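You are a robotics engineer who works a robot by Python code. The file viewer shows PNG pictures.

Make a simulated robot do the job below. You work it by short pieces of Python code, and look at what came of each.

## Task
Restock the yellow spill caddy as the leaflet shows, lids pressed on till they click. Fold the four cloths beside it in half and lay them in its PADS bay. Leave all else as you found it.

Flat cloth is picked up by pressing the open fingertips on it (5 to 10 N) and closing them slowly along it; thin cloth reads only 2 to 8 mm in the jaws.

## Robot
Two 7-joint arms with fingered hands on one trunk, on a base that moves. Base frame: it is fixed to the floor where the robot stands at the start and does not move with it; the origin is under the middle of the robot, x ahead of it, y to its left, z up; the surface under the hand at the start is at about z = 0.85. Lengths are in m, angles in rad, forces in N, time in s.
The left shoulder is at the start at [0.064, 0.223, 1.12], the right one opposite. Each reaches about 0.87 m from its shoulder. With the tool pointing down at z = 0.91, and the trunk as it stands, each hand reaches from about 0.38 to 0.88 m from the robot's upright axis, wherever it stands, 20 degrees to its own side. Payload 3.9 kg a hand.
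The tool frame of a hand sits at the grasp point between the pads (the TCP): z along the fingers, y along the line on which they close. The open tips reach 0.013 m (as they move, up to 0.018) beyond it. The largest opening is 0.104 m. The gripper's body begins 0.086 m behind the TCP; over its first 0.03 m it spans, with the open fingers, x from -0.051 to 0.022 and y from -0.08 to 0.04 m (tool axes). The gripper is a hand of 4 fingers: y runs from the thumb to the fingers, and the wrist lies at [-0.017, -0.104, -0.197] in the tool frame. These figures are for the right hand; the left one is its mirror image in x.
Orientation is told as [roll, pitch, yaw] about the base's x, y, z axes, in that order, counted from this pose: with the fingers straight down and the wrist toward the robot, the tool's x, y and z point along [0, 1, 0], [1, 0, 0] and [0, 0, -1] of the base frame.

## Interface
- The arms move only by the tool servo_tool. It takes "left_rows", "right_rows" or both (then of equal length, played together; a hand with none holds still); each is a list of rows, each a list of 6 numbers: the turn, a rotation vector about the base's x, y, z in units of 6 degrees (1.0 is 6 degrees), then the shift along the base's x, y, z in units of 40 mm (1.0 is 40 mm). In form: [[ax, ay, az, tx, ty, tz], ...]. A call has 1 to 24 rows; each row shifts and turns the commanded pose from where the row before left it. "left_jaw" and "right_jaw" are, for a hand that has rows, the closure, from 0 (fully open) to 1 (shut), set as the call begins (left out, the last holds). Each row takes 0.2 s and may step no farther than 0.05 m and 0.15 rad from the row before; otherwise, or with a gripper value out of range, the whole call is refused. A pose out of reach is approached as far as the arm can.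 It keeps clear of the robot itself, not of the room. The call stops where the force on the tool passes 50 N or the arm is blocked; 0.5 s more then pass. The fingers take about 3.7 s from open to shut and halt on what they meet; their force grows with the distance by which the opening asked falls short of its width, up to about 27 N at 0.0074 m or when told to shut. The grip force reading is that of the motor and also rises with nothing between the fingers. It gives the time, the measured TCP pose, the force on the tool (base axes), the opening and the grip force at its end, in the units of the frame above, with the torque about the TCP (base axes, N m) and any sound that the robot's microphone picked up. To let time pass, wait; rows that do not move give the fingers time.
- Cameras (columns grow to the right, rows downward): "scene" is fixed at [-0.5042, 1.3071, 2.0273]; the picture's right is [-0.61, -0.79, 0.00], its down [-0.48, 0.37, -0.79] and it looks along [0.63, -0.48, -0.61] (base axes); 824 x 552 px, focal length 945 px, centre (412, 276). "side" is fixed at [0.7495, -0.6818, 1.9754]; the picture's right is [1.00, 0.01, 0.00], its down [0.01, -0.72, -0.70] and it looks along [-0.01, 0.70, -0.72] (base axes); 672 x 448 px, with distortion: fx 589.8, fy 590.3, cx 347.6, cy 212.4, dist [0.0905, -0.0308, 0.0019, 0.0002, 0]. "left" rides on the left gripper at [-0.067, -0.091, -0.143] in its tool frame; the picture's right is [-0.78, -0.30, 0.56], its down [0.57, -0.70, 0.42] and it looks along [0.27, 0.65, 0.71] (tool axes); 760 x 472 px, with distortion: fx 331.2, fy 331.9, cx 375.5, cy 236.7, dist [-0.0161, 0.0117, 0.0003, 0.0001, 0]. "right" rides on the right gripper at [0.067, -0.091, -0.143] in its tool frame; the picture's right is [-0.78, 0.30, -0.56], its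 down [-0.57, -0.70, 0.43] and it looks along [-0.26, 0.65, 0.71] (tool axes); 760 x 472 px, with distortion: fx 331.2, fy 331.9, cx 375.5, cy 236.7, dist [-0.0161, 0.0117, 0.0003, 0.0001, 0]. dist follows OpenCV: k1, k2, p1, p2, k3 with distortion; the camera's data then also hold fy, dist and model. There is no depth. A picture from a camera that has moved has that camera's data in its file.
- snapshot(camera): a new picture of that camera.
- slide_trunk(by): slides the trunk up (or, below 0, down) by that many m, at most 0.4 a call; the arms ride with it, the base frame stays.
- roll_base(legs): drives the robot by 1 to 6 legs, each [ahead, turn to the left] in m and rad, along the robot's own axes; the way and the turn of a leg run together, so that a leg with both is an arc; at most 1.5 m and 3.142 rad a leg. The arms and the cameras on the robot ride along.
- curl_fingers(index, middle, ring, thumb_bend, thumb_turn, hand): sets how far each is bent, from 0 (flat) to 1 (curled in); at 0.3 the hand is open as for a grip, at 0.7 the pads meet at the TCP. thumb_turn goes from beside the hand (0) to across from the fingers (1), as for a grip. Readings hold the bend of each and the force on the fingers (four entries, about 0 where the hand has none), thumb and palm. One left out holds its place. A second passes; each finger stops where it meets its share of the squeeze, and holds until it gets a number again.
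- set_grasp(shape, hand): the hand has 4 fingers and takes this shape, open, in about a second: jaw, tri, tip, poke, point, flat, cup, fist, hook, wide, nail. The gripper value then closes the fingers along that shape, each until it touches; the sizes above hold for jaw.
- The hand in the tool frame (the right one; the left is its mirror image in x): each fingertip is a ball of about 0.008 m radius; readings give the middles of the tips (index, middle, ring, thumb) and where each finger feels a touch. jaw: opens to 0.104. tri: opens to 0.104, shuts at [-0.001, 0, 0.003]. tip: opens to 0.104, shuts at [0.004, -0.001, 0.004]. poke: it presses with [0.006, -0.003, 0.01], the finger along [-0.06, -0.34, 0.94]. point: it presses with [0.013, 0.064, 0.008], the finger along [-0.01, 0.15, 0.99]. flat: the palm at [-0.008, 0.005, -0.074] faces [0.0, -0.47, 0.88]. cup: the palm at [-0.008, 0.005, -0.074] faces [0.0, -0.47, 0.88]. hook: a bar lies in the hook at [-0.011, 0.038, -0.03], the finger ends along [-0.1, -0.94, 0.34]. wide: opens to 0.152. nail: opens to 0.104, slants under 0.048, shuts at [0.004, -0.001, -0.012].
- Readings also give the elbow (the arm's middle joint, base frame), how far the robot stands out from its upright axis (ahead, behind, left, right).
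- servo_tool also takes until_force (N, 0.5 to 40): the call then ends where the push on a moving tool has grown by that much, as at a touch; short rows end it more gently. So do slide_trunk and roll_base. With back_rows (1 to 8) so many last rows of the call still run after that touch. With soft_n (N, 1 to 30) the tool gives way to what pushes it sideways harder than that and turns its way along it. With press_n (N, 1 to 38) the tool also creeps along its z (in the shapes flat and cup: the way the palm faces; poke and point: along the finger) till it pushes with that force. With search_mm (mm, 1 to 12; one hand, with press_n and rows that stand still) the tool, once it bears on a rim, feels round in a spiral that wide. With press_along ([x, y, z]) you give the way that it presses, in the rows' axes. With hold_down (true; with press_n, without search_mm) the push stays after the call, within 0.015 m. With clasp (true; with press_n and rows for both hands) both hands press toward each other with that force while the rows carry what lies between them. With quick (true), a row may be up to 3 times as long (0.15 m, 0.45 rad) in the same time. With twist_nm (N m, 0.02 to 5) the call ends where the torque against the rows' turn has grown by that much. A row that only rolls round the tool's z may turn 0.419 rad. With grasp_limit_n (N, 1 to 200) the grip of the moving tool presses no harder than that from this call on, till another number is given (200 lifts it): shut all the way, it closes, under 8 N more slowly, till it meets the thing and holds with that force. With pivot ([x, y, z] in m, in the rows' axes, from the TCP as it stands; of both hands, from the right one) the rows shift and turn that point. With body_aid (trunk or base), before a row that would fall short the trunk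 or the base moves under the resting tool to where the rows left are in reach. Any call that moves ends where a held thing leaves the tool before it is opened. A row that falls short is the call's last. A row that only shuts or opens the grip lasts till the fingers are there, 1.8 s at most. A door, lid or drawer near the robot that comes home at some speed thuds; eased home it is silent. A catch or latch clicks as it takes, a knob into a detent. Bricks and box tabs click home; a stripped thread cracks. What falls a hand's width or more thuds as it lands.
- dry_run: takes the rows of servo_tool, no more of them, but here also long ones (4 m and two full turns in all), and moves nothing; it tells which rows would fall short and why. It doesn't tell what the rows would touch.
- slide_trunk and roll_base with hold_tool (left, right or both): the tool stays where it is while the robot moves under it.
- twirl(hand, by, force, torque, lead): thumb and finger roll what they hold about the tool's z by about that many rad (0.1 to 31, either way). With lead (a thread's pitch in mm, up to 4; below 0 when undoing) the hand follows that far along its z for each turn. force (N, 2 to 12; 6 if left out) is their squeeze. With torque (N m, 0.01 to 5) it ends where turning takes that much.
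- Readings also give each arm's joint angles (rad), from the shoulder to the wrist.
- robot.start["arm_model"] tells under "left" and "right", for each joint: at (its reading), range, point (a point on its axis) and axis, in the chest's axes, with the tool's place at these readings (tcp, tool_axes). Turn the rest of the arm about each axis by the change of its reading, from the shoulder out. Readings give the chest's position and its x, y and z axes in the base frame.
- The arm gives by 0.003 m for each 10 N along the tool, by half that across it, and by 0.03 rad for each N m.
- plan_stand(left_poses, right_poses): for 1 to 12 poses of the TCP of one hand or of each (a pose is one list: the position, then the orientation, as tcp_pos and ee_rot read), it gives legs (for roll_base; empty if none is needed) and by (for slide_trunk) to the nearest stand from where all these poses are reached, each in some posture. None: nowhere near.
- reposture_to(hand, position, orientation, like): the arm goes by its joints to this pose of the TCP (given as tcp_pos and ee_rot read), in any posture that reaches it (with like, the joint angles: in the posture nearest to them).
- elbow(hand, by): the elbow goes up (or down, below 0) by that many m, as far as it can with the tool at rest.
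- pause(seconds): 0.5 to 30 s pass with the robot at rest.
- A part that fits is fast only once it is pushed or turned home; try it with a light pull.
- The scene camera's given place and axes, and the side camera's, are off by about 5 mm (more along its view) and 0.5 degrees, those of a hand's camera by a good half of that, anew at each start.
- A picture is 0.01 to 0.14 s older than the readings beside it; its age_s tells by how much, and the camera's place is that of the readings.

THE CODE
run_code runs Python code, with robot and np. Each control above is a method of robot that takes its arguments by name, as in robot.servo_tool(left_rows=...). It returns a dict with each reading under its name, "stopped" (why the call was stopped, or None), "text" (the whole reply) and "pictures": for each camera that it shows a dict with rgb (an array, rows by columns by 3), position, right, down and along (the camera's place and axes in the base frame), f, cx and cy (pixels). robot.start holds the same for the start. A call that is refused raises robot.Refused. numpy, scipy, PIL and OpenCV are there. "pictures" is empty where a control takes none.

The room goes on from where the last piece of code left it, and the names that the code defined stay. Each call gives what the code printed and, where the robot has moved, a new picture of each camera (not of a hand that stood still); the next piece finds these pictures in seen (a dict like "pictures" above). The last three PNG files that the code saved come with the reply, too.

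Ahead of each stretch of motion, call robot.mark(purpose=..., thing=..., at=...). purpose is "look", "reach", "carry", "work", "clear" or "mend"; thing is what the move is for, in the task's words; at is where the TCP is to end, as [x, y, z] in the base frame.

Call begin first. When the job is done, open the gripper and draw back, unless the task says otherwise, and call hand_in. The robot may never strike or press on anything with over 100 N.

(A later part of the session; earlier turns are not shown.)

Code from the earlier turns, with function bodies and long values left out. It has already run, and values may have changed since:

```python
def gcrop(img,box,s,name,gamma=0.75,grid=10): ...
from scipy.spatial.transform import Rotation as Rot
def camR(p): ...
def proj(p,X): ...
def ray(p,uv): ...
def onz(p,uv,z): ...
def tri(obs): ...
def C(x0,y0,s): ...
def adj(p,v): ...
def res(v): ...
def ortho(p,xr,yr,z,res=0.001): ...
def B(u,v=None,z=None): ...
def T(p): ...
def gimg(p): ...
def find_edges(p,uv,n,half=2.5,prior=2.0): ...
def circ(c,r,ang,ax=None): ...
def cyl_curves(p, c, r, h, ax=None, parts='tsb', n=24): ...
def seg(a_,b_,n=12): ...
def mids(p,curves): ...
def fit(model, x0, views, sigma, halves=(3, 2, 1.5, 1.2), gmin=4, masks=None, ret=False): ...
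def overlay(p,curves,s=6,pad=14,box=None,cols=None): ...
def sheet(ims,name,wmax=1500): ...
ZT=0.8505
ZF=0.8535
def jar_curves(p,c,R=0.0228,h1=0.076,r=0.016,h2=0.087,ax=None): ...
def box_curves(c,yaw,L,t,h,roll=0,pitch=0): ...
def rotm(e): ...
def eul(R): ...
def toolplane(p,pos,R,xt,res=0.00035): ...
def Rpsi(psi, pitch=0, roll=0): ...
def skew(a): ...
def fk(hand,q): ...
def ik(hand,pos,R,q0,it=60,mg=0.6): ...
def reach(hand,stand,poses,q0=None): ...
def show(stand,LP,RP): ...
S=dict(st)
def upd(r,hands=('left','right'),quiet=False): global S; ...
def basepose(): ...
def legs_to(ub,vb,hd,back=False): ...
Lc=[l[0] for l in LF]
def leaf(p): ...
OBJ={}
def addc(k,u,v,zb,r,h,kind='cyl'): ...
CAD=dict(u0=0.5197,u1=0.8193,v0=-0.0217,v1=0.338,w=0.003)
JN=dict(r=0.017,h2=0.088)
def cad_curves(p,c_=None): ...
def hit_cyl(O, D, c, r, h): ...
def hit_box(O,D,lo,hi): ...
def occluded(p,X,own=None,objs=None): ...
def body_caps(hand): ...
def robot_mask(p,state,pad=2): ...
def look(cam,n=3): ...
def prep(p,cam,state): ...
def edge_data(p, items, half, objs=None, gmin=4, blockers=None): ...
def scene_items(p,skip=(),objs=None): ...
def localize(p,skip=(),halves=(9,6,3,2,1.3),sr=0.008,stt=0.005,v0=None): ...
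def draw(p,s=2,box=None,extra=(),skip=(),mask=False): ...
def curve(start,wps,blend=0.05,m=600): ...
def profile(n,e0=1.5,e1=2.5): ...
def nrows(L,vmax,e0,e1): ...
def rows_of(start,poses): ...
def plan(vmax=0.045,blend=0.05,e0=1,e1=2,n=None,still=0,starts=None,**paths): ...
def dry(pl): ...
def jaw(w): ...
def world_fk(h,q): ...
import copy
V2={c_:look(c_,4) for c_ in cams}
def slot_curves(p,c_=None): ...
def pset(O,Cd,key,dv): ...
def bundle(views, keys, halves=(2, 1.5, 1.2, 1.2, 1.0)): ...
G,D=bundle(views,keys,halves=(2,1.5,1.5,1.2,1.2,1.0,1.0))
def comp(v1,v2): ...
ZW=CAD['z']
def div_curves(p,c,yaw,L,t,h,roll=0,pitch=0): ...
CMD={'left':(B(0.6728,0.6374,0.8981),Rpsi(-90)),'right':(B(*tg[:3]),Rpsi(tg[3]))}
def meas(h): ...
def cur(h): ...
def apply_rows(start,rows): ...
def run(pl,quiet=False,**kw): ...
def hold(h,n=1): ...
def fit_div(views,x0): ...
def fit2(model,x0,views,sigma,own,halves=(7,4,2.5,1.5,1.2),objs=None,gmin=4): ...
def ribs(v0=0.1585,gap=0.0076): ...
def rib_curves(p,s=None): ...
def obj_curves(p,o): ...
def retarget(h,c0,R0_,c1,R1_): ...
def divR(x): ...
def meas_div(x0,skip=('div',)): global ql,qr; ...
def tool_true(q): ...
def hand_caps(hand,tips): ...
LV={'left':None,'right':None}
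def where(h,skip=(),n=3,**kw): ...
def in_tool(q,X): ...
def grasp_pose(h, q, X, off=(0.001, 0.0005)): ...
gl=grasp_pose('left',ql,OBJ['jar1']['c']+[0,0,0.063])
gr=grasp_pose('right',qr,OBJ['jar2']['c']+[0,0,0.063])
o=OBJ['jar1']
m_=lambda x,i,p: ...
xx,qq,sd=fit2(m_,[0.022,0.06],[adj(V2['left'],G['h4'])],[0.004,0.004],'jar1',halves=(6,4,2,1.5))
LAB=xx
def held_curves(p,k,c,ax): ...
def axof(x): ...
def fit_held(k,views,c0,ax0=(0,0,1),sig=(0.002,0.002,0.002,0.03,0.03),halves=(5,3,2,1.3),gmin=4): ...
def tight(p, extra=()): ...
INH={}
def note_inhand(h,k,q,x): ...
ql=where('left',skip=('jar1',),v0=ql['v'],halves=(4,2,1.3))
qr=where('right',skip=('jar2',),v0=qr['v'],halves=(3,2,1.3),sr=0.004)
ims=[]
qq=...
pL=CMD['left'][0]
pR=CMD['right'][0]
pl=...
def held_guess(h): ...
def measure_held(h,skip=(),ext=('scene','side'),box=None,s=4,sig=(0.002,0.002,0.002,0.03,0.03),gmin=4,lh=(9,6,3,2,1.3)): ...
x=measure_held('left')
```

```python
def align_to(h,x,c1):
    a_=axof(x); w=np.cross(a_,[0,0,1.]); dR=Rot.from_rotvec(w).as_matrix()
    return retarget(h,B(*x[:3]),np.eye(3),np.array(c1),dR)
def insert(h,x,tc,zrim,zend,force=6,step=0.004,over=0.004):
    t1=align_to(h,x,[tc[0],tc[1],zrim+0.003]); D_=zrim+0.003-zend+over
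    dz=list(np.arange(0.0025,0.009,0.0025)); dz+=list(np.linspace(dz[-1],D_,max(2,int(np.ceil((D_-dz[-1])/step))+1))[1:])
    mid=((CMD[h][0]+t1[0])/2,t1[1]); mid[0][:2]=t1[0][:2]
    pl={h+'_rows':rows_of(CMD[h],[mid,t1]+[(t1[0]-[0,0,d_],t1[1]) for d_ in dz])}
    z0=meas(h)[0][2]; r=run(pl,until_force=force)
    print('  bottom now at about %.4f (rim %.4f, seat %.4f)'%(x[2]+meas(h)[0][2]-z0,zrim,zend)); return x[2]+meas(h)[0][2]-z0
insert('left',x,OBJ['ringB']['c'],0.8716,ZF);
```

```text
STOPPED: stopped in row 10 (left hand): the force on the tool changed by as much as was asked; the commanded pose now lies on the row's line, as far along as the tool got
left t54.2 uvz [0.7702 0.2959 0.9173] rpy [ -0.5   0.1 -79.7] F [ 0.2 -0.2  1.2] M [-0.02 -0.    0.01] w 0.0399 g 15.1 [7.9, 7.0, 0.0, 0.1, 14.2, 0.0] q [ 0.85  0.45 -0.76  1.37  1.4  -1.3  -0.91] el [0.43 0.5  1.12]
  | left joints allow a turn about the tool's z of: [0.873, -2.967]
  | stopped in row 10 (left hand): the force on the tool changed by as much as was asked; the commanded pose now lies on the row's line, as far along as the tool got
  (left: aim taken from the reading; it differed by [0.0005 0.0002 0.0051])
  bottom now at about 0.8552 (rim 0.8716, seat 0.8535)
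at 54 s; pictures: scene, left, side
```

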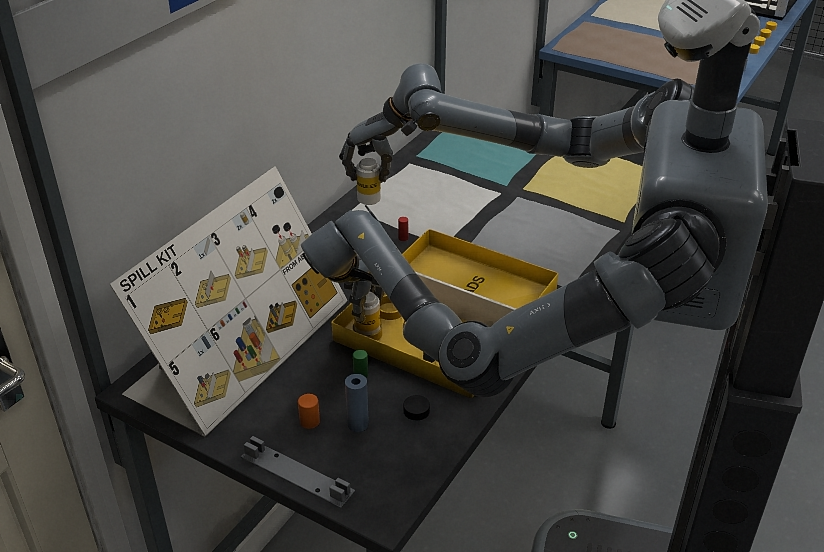

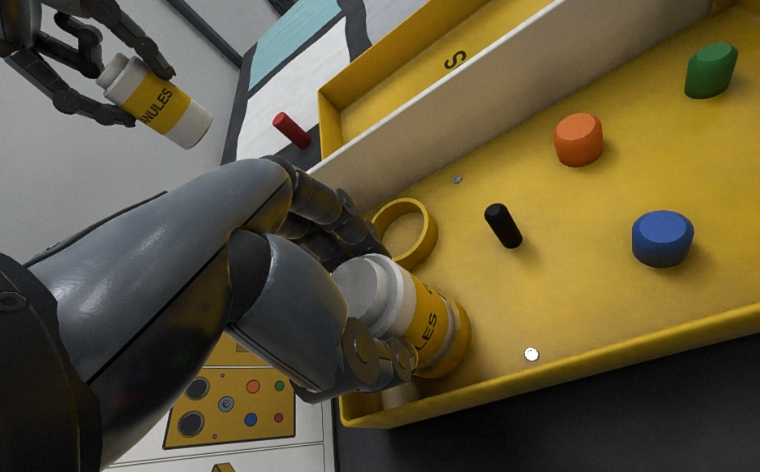

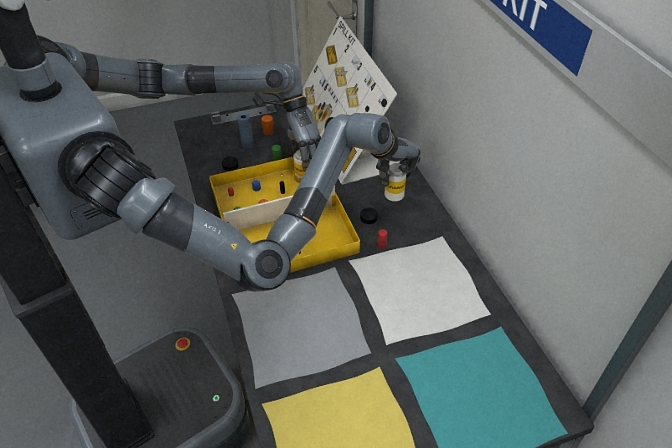

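```python
def tips_at(h,w):
    s=1 if h=='right' else -1; y=w/2+0.008; f_=(0.06-y)/0.052
    return [[s*(0.012-0.005*f_),y,0.0037],[-s*0.0113,y,0.0037],[-s*0.03,-0.006,-0.058],[0,-y,0.002]]
def dist_pts(X,skip=(),objs=None):
    objs=OBJ if objs is None else objs; out={}; Xt=T(X)
    def box(lo,hi): return np.linalg.norm(np.maximum(np.maximum(np.array(lo)-Xt,Xt-np.array(hi)),0),axis=1)
    for k,o in objs.items():
        if k in skip: continue
        if o['kind']=='div': c_=T(o['c']); out[k]=box(c_-[0.146,0.003,0],c_+[0.146,0.003,0.07]); continue
        h_=JN['h2'] if o['kind']=='jar' else o['h']+(0.003 if o['kind']=='peg' else 0)
        out[k]=np.hypot(np.clip(np.linalg.norm(X[:,:2]-o['c'][:2],axis=1)-o['r'],0,None),np.clip(X[:,2]-o['c'][2]-h_,0,None))
    u0,u1,v0,v1=[CAD[k] for k in ('u0','u1','v0','v1')]
    out['wall']=np.min([box((*lo,ZT),(*hi,ZW)) for lo,hi in [((u0,v0),(u0+.003,v1)),((u1-.003,v0),(u1,v1)),((u0,v0),(u1,v0+.003)),((u0,v1-.003),(u1,v1))]],axis=0)
    e1=Lc[1]-Lc[0]; e2=Lc[3]-Lc[0]; s_=np.clip((X-Lc[0])@e1/(e1@e1),0,1); t_=np.clip((X-Lc[0])@e2/(e2@e2),0,1)
    out['leaflet']=np.linalg.norm(X-(Lc[0]+s_[:,None]*e1+t_[:,None]*e2),axis=1)
    return out
def clearance(h,pos,R,w,skip=(),objs=None,tips=None):
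    s=1 if h=='right' else -1; cam=np.array([s*0.067,-0.091,-0.143])
    caps=hand_caps(h,tips or tips_at(h,w))+body_caps(h)+[(cam,cam+[-s*0.02,-0.01,-0.015],0.025)]
    X=np.concatenate([seg(a_,b_,6) for a_,b_,r_ in caps])@R.T+pos; rr=np.repeat([c_[2] for c_ in caps],7)
    d_={k:(v-rr).min() for k,v in dist_pts(X,skip,objs).items()}; k=min(d_,key=d_.get); return round(float(d_[k])*1000),k
OBJ['jar1']['c']=OBJ['ringB']['c'].copy()+[0,0,0.0003]; del INH['left']
fut=copy.deepcopy(OBJ); fut['jar2']['c']=OBJ['ringA']['c'].copy()
for ps in (-100,-80,-60,-45,-30,0): print(ps,'lid pick',clearance('left',OBJ['lid1']['c']+[0,0,0.014],Rpsi(ps),0.068,('lid1',)),'lid place',clearance('left',OBJ['ringB']['c']+[0,0,0.091],Rpsi(ps),0.064,('jar1',),fut))
for ps in (0,20,40,60): print(ps,'jar2 place',clearance('right',OBJ['ringA']['c']+[0,0,0.063],Rpsi(ps),0.066,('jar2',)),'lid2 pick',clearance('right',OBJ['lid2']['c']+[0,0,0.014],Rpsi(ps),0.066,('lid2','jar2')),'place',clearance('right',OBJ['ringA']['c']+[0,0,0.091],Rpsi(ps),0.064,('jar2',),fut))
robot.mark(purpose='clear',thing='granules jar',at=B(0.77,0.296,1.0).tolist())
run(hold('left'),left_jaw=jaw(0.066))
pL=CMD['left'][0]
pl=plan(e0=1,e1=3,still=1,left=[(pL+[0,0,0.075],None,0.04),(B(0.589,0.416,0.995),Rpsi(-60),0.04),(B(0.589,0.416,0.915),Rpsi(-60))],
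        right=[(B(0.85,0.10,1.035),Rpsi(20)),(B(0.772,0.212,1.03),Rpsi(20),0.04),(B(0.772,0.212,0.945),Rpsi(20))])
r=dry(pl)
```

```text
-100 lid pick (14, 'wall') lid place (5, 'jar2')
-80 lid pick (14, 'wall') lid place (5, 'jar2')
-60 lid pick (17, 'wall') lid place (9, 'jar2')
-45 lid pick (22, 'wall') lid place (16, 'jar2')
-30 lid pick (30, 'wall') lid place (26, 'jar2')
0 lid pick (27, 'roll') lid place (38, 'wall')
0 jar2 place (11, 'wall') lid2 pick (7, 'wall') place (33, 'div')
20 jar2 place (10, 'wall') lid2 pick (10, 'wall') place (30, 'div')
40 jar2 place (12, 'wall') lid2 pick (17, 'wall') place (20, 'jar1')
60 jar2 place (3, 'jar1') lid2 pick (29, 'wall') place (8, 'jar1')
left t55.7 uvz [0.7702 0.2958 0.9163] rpy [ -0.6   0.1 -79.7] F [ 0.  -0.2  0. ] M [ 0.02 -0.01 -0.01] w 0.0651 g 0.0 [0.0, 0.1, 0.0, 0.0, 0.0, 0.0] q [ 0.85  0.45 -0.76  1.37  1.4  -1.3  -0.91] el [0.43 0.5  1.12]
  | left joints allow a turn about the tool's z of: [0.873, -2.967]
DRY {'left_rows': 11, 'right_rows': 11} every row is in reach
left fingertips at the last pose, as now bent (base frame): [[0.428, 0.564, 0.91], [0.442, 0.58, 0.91], [0.417, 0.625, 0.968], [0.371, 0.624, 0.911]]
right fingertips at the last pose, as now bent (base frame): [[0.661, 0.495, 0.941], [0.675, 0.48, 0.941], [0.664, 0.446, 1.01], [0.624, 0.451, 0.942]]
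at 56 s; pictures: scene, left, side
```

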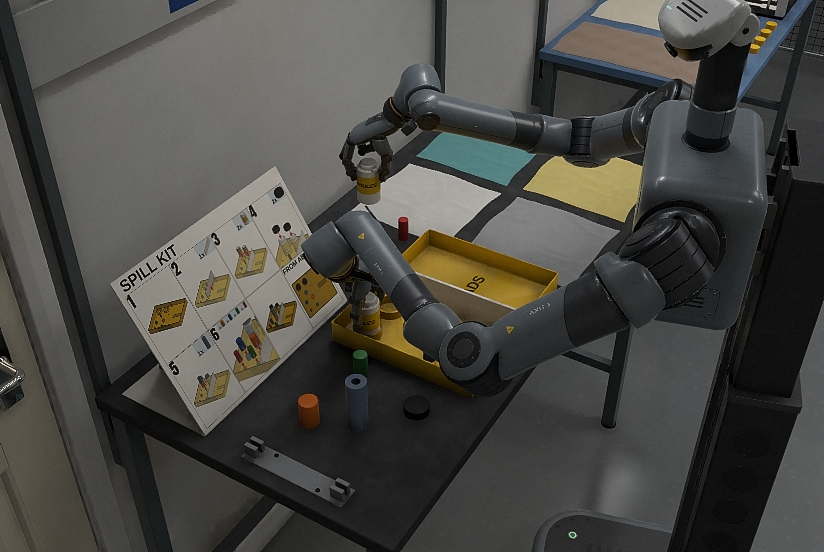

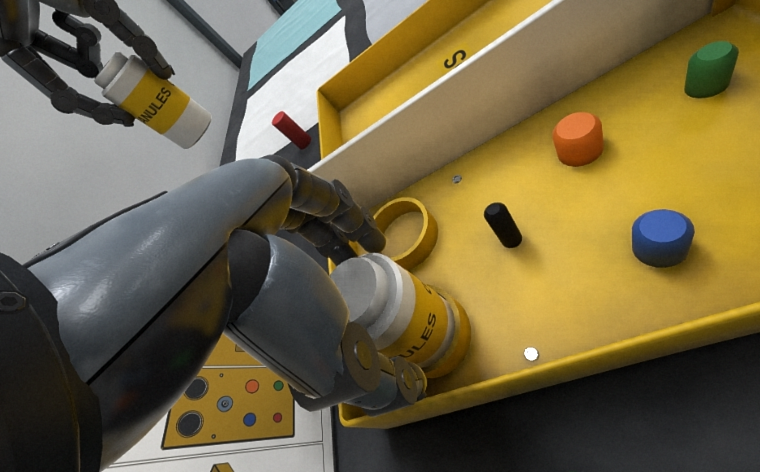

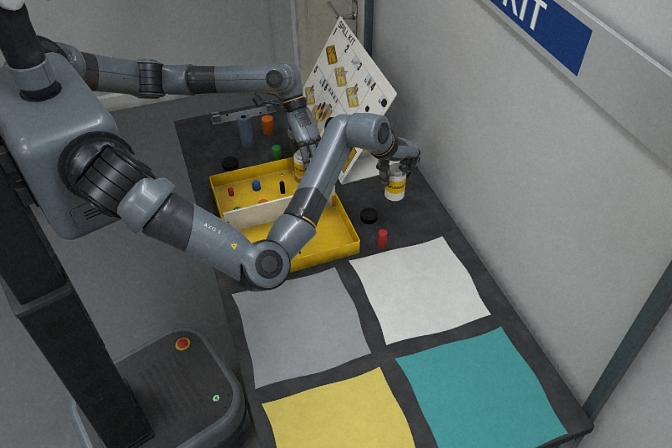

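```python
def hand_pts(h,pos,R,w):
    s=1 if h=='right' else -1; cam=np.array([s*0.067,-0.091,-0.143])
    caps=hand_caps(h,tips_at(h,w))+body_caps(h)+[(cam,cam+[-s*0.02,-0.01,-0.015],0.025),(np.array([-s*0.017,-0.104,-0.197]),np.array([-s*0.017,-0.115,-0.21]),0.06)]
    return np.concatenate([seg(a_,b_,4) for a_,b_,r_ in caps])@R.T+pos,np.repeat([c_[2] for c_ in caps],5)
def check(pl,w=None):
    n=len(next(iter(pl.values()))); out={'left':[],'right':[],'held':[],'hh':[]}; w=w or {}
    sk=tuple(INH[hh][0] for hh in INH)
    for i in range(n):
        Pp={h:apply_rows(CMD[h],pl.get(h+'_rows',[])[:i+1]) for h in ('left','right')}; HP={}
        for h in Pp:
            ww=w.get(h,S[h+'_width']+(0.006 if h in INH else 0)); HP[h]=hand_pts(h,*Pp[h],ww)
            if h+'_rows' not in pl: continue
            out[h].append(clearance(h,*Pp[h],ww,sk))
            if h in INH:
                k,c_,a_=INH[h]; X=circ(Pp[h][0]+Pp[h][1]@c_,OBJ[k]['r'],np.linspace(0,6.28,16)); d_={kk:v.min() for kk,v in dist_pts(X,sk).items()}; kk=min(d_,key=d_.get); out['held'].append((round(d_[kk]*1000),kk))
        Dm=np.linalg.norm(HP['left'][0][:,None]-HP['right'][0][None],axis=2)-HP['left'][1][:,None]-HP['right'][1][None]; out['hh'].append(round(Dm.min()*1000))
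    for k,v in out.items():
        if v: print('  ',k,' '.join(str(a_) if k=='hh' else '%d%s'%(a_[0],'' if a_[0]>20 else ':'+a_[1]) for a_ in v))
pl=plan(e0=1,e1=3,still=1,left=[(pL+[0,0,0.075],None,0.04),(B(0.589,0.416,0.995),Rpsi(-50),0.04),(B(0.589,0.416,0.915),Rpsi(-50))],
        right=[(B(0.85,0.10,1.035),Rpsi(20)),(B(0.772,0.212,1.03),Rpsi(20),0.04),(B(0.772,0.212,0.945),Rpsi(20))])
check(pl); r=dry(pl)
```

```text
left 4:jar1 27 38 47 72 70 75 53 40 34 34
   right 125 128 116 104 96 95 62 42 34 33 33
   held 78 86 67 49 47 44 29 25 21 12:ringA 12:ringA
   hh 197 156 148 145 140 135 135 139 140 141 141
DRY {'left_rows': 11, 'right_rows': 11} every row is in reach
left fingertips at the last pose, as now bent (base frame): [[0.434, 0.569, 0.91], [0.445, 0.587, 0.91], [0.412, 0.627, 0.968], [0.367, 0.618, 0.911]]
right fingertips at the last pose, as now bent (base frame): [[0.661, 0.495, 0.941], [0.675, 0.48, 0.941], [0.664, 0.446, 1.01], [0.624, 0.451, 0.942]]
at 56 s; pictures: scene, side
```

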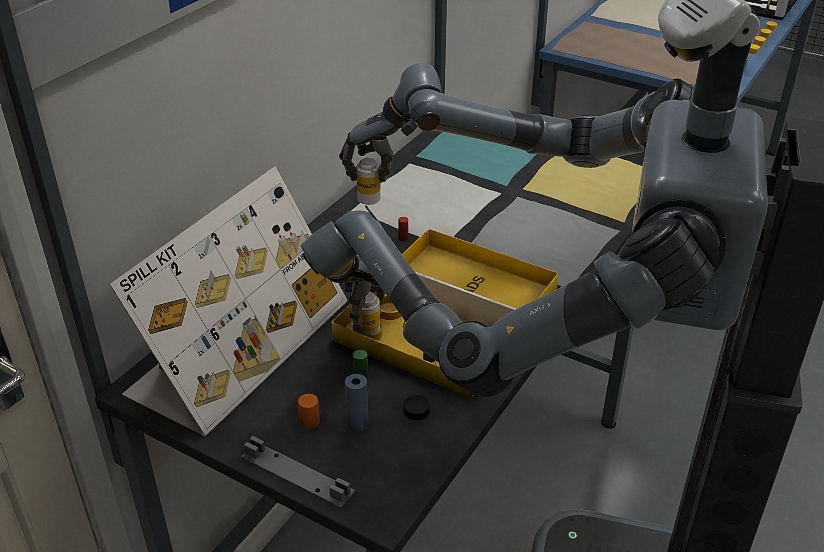

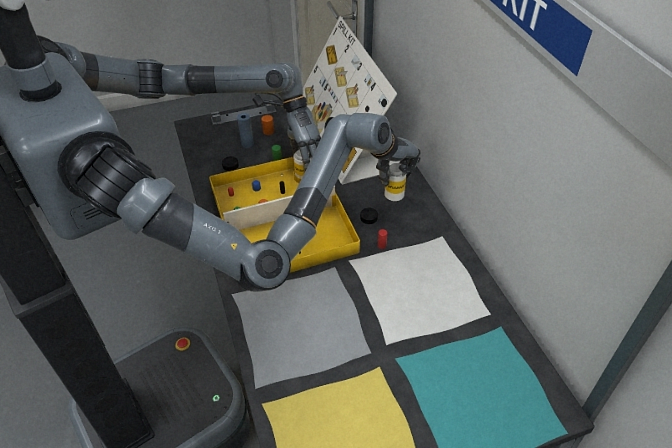

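```python
robot.mark(purpose='carry',thing='second granules jar',at=B(0.771,0.211,0.917).tolist())
pl=plan(vmax=0.04,e0=2,e1=3,still=2,left=[(pL+[0,0,0.08],None,0.04),(B(0.589,0.416,0.995),Rpsi(-50),0.04),(B(0.589,0.416,0.915),Rpsi(-50))],
        right=[(B(0.85,0.10,1.04),Rpsi(20)),(B(0.772,0.212,1.035),Rpsi(20),0.04),(B(0.772,0.212,0.945),Rpsi(20))])
run(pl)
x=measure_held('right'); print(T(OBJ['ringA']['c']))
```

```text
left t58.7 uvz [0.5892 0.4153 0.9138] rpy [ -0.3  -0.1 -49.8] F [ 0.  -0.2 -0.2] M [ 0.02 -0.02  0.01] w 0.0654 g 0.1 [0.0, 0.1, 0.0, 0.0, 0.0, 0.0] q [ 0.09  0.99 -0.44  2.23  1.16 -1.08 -0.4 ] el [0.2 0.6 1.1]
right t58.7 uvz [0.7723 0.2117 0.9443] rpy [-0.1 -0.2 20. ] F [ 0.1  0.2 -1.1] M [-0.02  0.02  0.  ] w 0.0381 g 15.1 [6.9, 6.8, 0.1, 0.0, 13.6, 0.1] q [ 0.44  0.53 -0.75  1.95  0.2  -1.43  0.9 ] el [ 0.52 -0.13  1.04]
  | left joints allow a turn about the tool's z of: [3.316, -2.443]
  | right joints allow a turn about the tool's z of: [1.047, -4.014]
right (281, 0.34, 0.8) rot [ 0.0173 -0.0162 -0.0107] cam shift [-0.0051 -0.0017  0.0036] tcp true-told [-0.0031 -0.0004  0.0048]
  carried guess [0.771  0.2101 0.8878] [-0.0153 -0.0063]
  hand cam      [ 0.77    0.2107  0.8893 -0.024  -0.0118] [(46, 0.18)] [0.0002 0.0001 0.0005 0.0029 0.0024]
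  all cams      [ 0.7711  0.2103  0.8863 -0.0106 -0.0102] [(45, 0.28), (63, 0.18), (48, 0.37)] [0.0002 0.0001 0.0002 0.0031 0.0025]
  in hand [-0.0021 -0.0001  0.0629] [ 0.0027  0.0117 -0.9999]
[0.7698 0.2106 0.8535]
at 59 s; pictures: scene, right, left, side, c1.png
```

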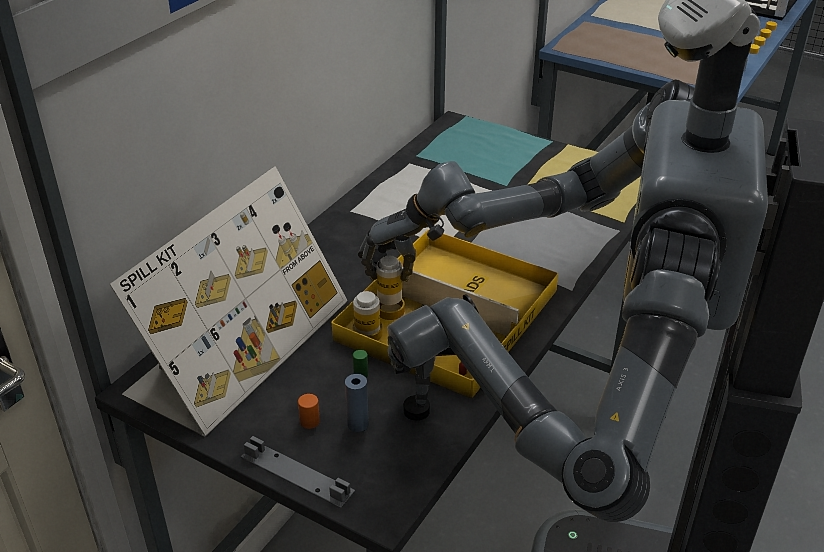

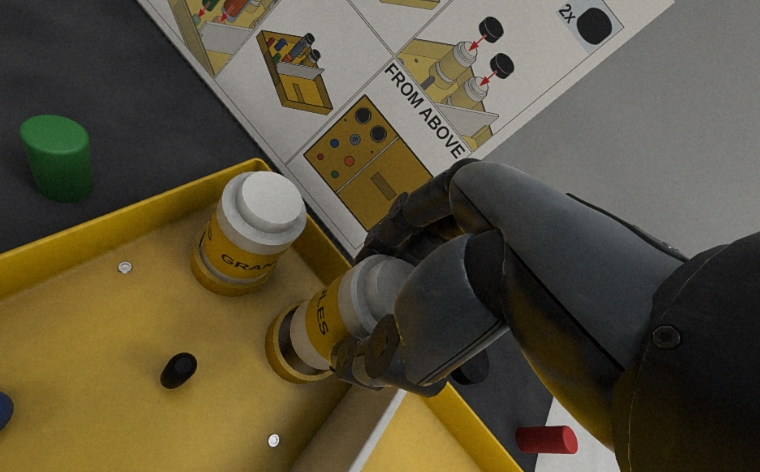

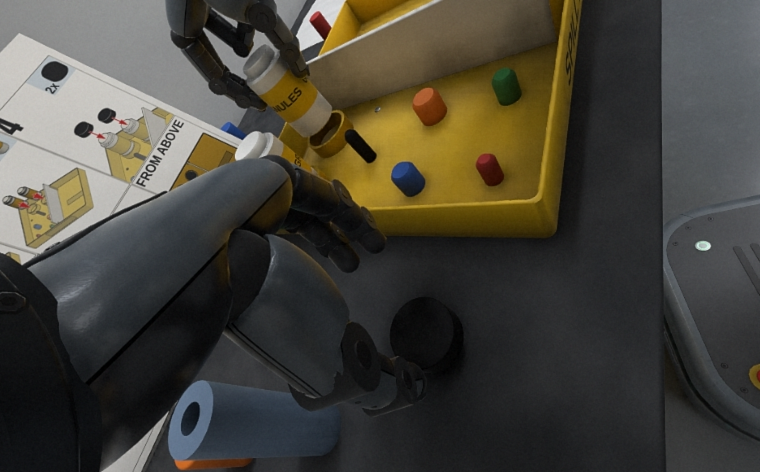

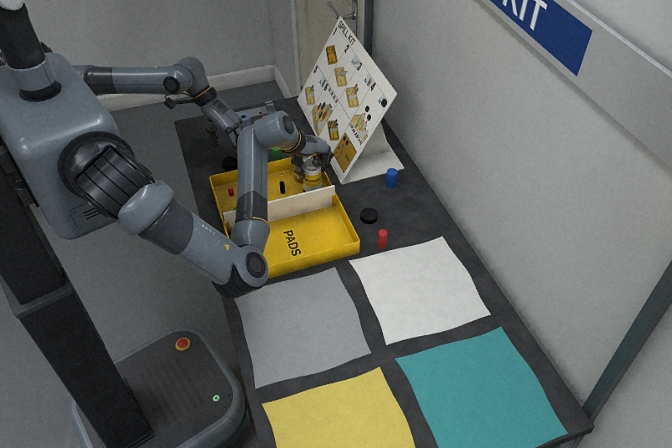

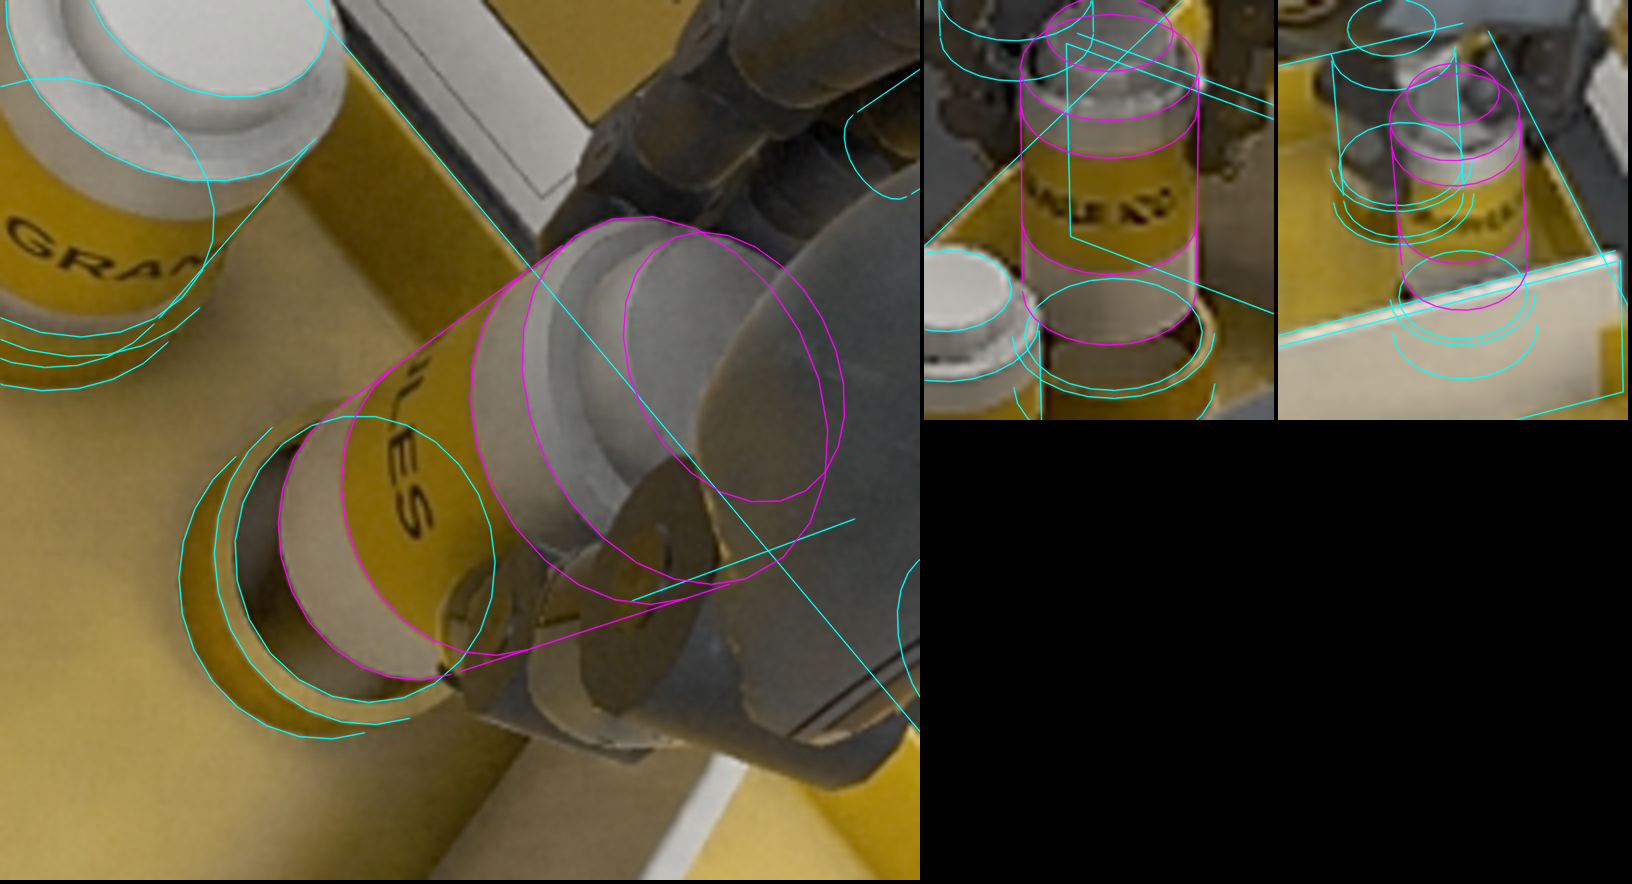

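```python
ql=where('left',skip=('jar2',),v0=LV['left']['v'])
x2_,qq,sd,m=fit_held('jar2',[LV['right'],ql,look('scene')],B(*x[:3]),axof(x),halves=(2.5,2,1.3)); print(x2_,qq,sd)
if np.abs(x2_[:2]-x[:2]).max()<0.0012:
    insert('right',(x+x2_)/2,OBJ['ringA']['c'],0.8716,ZF+0.001)
```

```text
left (417, 0.19, 0.8) rot [-0.0119 -0.0057  0.0014] cam shift [-0.0012 -0.004   0.0003] tcp true-told [-0.0003 -0.0055  0.0012]
[ 0.7709  0.2104  0.8865 -0.0067 -0.0078] [(45, 0.31), (67, 0.23), (65, 0.18)] [0.0001 0.0001 0.0001 0.0025 0.002 ]
STOPPED: stopped in row 10 (right hand): the force on the tool changed by as much as was asked; the commanded pose now lies on the row's line, as far along as the tool got
right t61.7 uvz [0.7712 0.2128 0.913 ] rpy [-0.3  0.2 20. ] F [0.1 0.1 1. ] M [-0.01  0.    0.  ] w 0.0381 g 15.2 [7.2, 7.2, 0.0, 0.0, 14.5, 0.0] q [ 0.41  0.52 -0.78  1.89  0.16 -1.36  0.91] el [ 0.51 -0.13  1.04]
  | right joints allow a turn about the tool's z of: [1.222, -3.84]
  | stopped in row 10 (right hand): the force on the tool changed by as much as was asked; the commanded pose now lies on the row's line, as far along as the tool got
  (right: aim taken from the reading; it differed by [-0.0001  0.      0.0039])
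  bottom now at about 0.8551 (rim 0.8716, seat 0.8545)
at 62 s; pictures: scene, right, side
```

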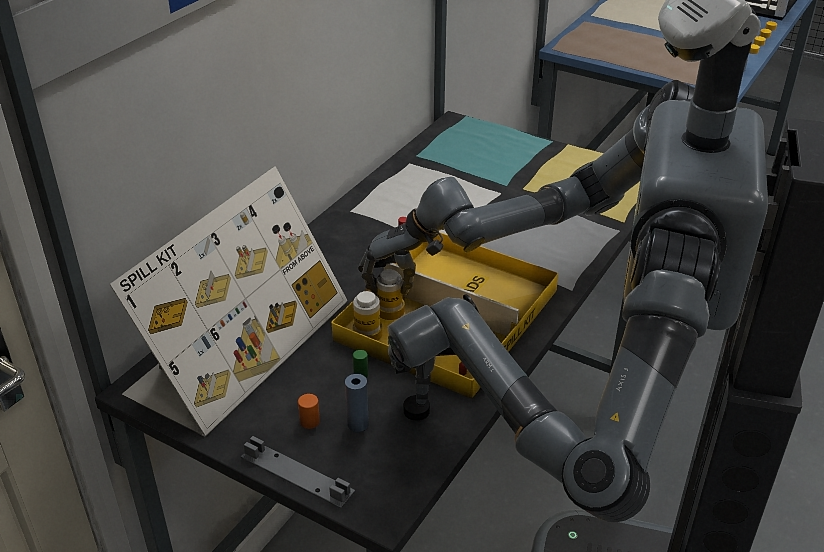

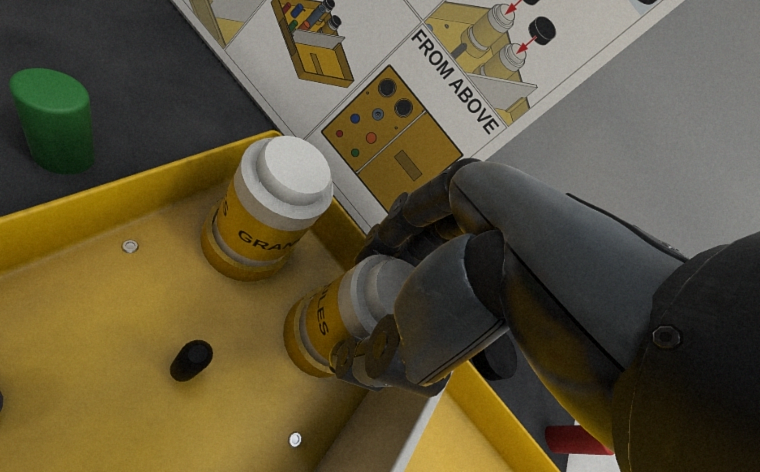

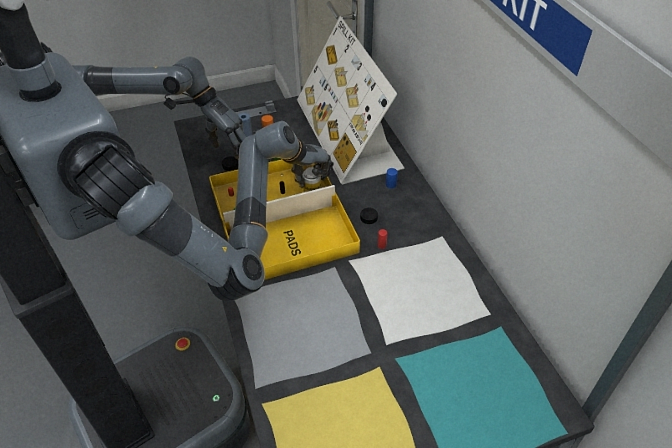

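```python
OBJ['jar2']['c']=OBJ['ringA']['c']+[0,0,0.001]; OBJ['jar1']['c']=OBJ['ringB']['c']+[0,0,0.001]; del INH['right']
robot.mark(purpose='clear',thing='second granules jar',at=B(0.771,0.213,0.99).tolist())
run(hold('right'),right_jaw=jaw(0.066),quiet=True)
pR=CMD['right'][0]
pl=plan(vmax=0.04,e0=1,e1=3,still=1,right=[(pR+[0,0,0.075],None,0.035),(B(0.887,0.084,0.985),Rpsi(40),0.04),(B(0.887,0.084,0.912),Rpsi(40))])
check(pl)
robot.mark(purpose='reach',thing='lids',at=B(0.887,0.084,0.864).tolist())
run(pl)
qr=where('right',v0=LV['right']['v']*0.5); ql=where('left',v0=LV['left']['v'])
E=[look('scene',4),look('side',4)]
for k in ('jar1','jar2'):
    x,qq,sd,m=fit_held(k,[ql,qr]+E,OBJ[k]['c'],sig=(0.001,0.001,0.001,0.003,0.003),halves=(2.5,2,1.3)); print(k,x,qq,sd)
print(in_tool(ql,OBJ['lid1']['c']),in_tool(qr,OBJ['lid2']['c']))
sheet([draw(ql,2,box=(220,0,620,400)),draw(qr,2,box=(0,0,440,400))],'c1.png',1700)
```

```text
right 6:jar2 18:jar2 36 51 63 80 68 46 33 28 28
   hh 133 153 190 226 264 304 330 326 319 317 317
right t65.6 uvz [0.8877 0.0834 0.9114] rpy [-0.2  0.3 39.9] F [0.1 0.4 0. ] M [-0.04  0.01  0.  ] w 0.0678 g 0.1 [0.0, 0.1, 0.0, 0.1, 0.0, 0.0] q [ 0.43  0.73 -0.47  1.66  0.76 -1.06  0.14] el [ 0.53 -0.19  1.08]
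  | right joints allow a turn about the tool's z of: [2.618, -1.571]
right (159, 0.29, 0.81) rot [ 0.004  -0.0037 -0.0096] cam shift [-0.0024  0.0006  0.0026] tcp true-told [-0.0018  0.0001  0.003 ]
left (457, 0.2, 0.82) rot [-0.0118 -0.0053  0.001 ] cam shift [-0.001  -0.0041  0.0002] tcp true-told [-0.0002 -0.0057  0.0011]
jar1 [ 0.7703  0.2901  0.8546 -0.0022  0.0001] [(0, -1), (0, -1), (79, 0.14), (77, 0.19)] [0.0004 0.0003 0.0001 0.0047 0.0027]
jar2 [ 0.7709  0.21    0.8549 -0.0068  0.0106] [(85, 0.17), (38, 0.43), (73, 0.12), (30, 0.18)] [0.0001 0.0002 0.     0.0016 0.0024]
[ 0.0018 -0.0041  0.0647] [ 0.0013 -0.0007  0.0639]
at 66 s; pictures: scene, right, side, c1.png
```

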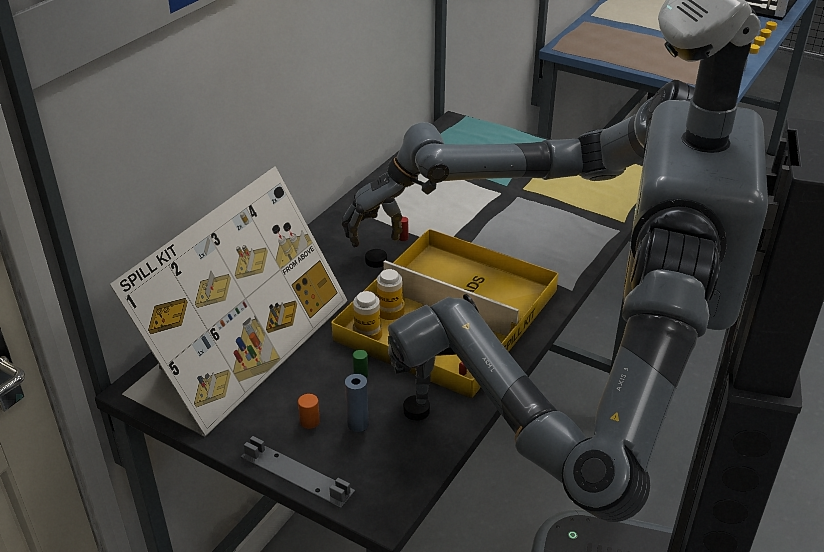

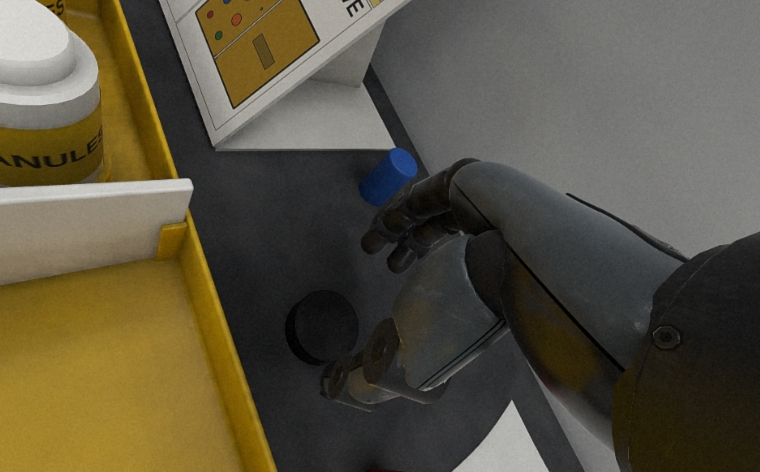

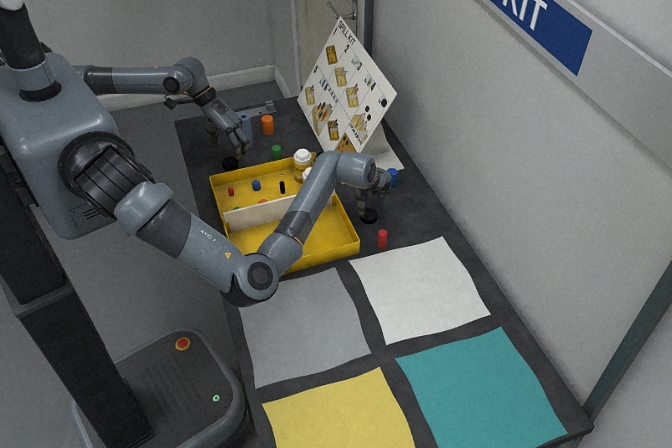

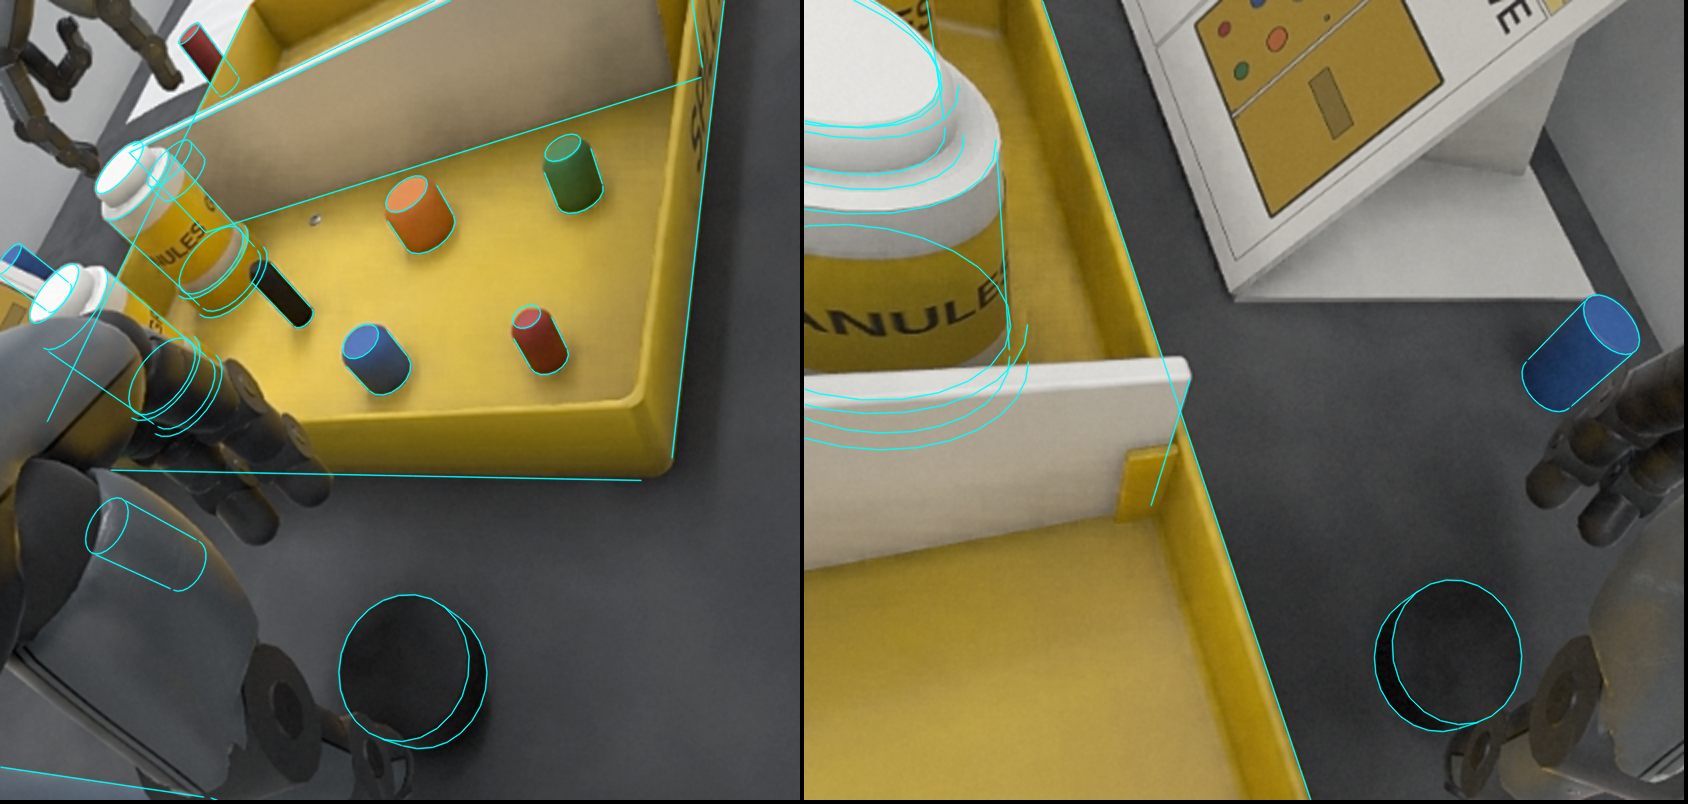

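```python
OBJ['jar1']['c']=B(0.7701,0.2903,0.8546); OBJ['jar2']['c']=B(0.7703,0.2106,0.8547)
OFF={'left':(0.0008,-0.0008),'right':(0.0018,-0.0003)}
def level(h,q):
    # the command's orientation, turned so that the tool is truly upright
    pt,Rt=tool_true(q); w=np.cross(Rt[:,2],[0,0,-1.]); return Rot.from_rotvec(0.7*w).as_matrix()@CMD[h][1]
gl=grasp_pose('left',ql,OBJ['lid1']['c']+[0,0,0.0138],OFF['left']); gr=grasp_pose('right',qr,OBJ['lid2']['c']+[0,0,0.0138],OFF['right'])
print(T(gl[0]),T(gr[0]))
run(plan(vmax=0.008,e0=0,e1=2,blend=0.008,left=[(gl[0]+[0,0,0.03],None),gl],right=[(gr[0]+[0,0,0.03],None),gr]),until_force=3)
run({**hold('left'),**hold('right')},left_jaw=1.0,right_jaw=1.0,grasp_limit_n=18)
print(S['left_fingertips'],S['right_fingertips'])
```

```text
[0.5879 0.4179 0.864 ] [0.8848 0.0861 0.8619]
STOPPED: stopped in row 8 (right hand): the force on the tool changed by as much as was asked; the commanded pose now lies on the row's line, as far along as the tool got
left t68.5 uvz [0.5875 0.4176 0.8647] rpy [ -0.3  -0.1 -49.9] F [ 0.  -0.2 -0.1] M [ 0.03 -0.    0.  ] w 0.0654 g 0.1 [0.0, 0.0, 0.0, 0.0, 0.0, 0.0] q [ 0.07  0.94 -0.51  2.13  1.11 -1.01 -0.48] el [0.19 0.59 1.09]
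right t68.5 uvz [0.8858 0.086  0.8636] rpy [-0.2  0.2 39.8] F [ 0.2 -0.2  0.8] M [-0.02  0.02  0.01] w 0.0678 g 0.0 [0.0, 0.7, 0.1, 0.0, 0.0, 0.0] q [ 0.4   0.68 -0.51  1.57  0.71 -0.96  0.12] el [ 0.52 -0.18  1.07]
  | left joints allow a turn about the tool's z of: [3.316, -2.443]
  | right joints allow a turn about the tool's z of: [2.443, -1.396]
  | stopped in row 8 (right hand): the force on the tool changed by as much as was asked; the commanded pose now lies on the row's line, as far along as the tool got
  (left: aim taken from the reading; it differed by [-0.0004 -0.0004  0.0007])
  (right: aim taken from the reading; it differed by [ 0.0009 -0.0001  0.0017])
left t70.7 uvz [0.5877 0.4176 0.8647] rpy [ -0.3  -0.1 -49.9] F [-0.2 -0.2  0. ] M [ 0.04 -0.04  0.02] w 0.0369 g 18.1 [8.9, 9.8, 0.0, 0.0, 17.7, 0.0] q [ 0.07  0.94 -0.51  2.13  1.11 -1.01 -0.48] el [0.19 0.59 1.09]
right t70.7 uvz [0.8848 0.0858 0.8636] rpy [-0.2  0.3 39.9] F [0.1 0.4 0.4] M [0.01 0.02 0.  ] w 0.0351 g 12.6 [9.4, 9.1, 0.0, 0.0, 16.9, 0.0] q [ 0.4   0.68 -0.51  1.58  0.71 -0.96  0.12] el [ 0.52 -0.18  1.07]
  | left joints allow a turn about the tool's z of: [3.316, -2.443]
  | right joints allow a turn about the tool's z of: [2.443, -1.396]
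[[-0.0091, 0.0255, 0.0038], [0.0114, 0.0245, 0.0037], [0.0299, -0.0072, -0.0603], [0.0012, -0.0295, 0.0027]] [[0.0092, 0.0243, 0.0037], [-0.011, 0.025, 0.0039], [-0.0304, -0.0066, -0.0594], [0.0001, -0.0303, 0.0037]]
at 71 s; pictures: scene, right, left, side
```

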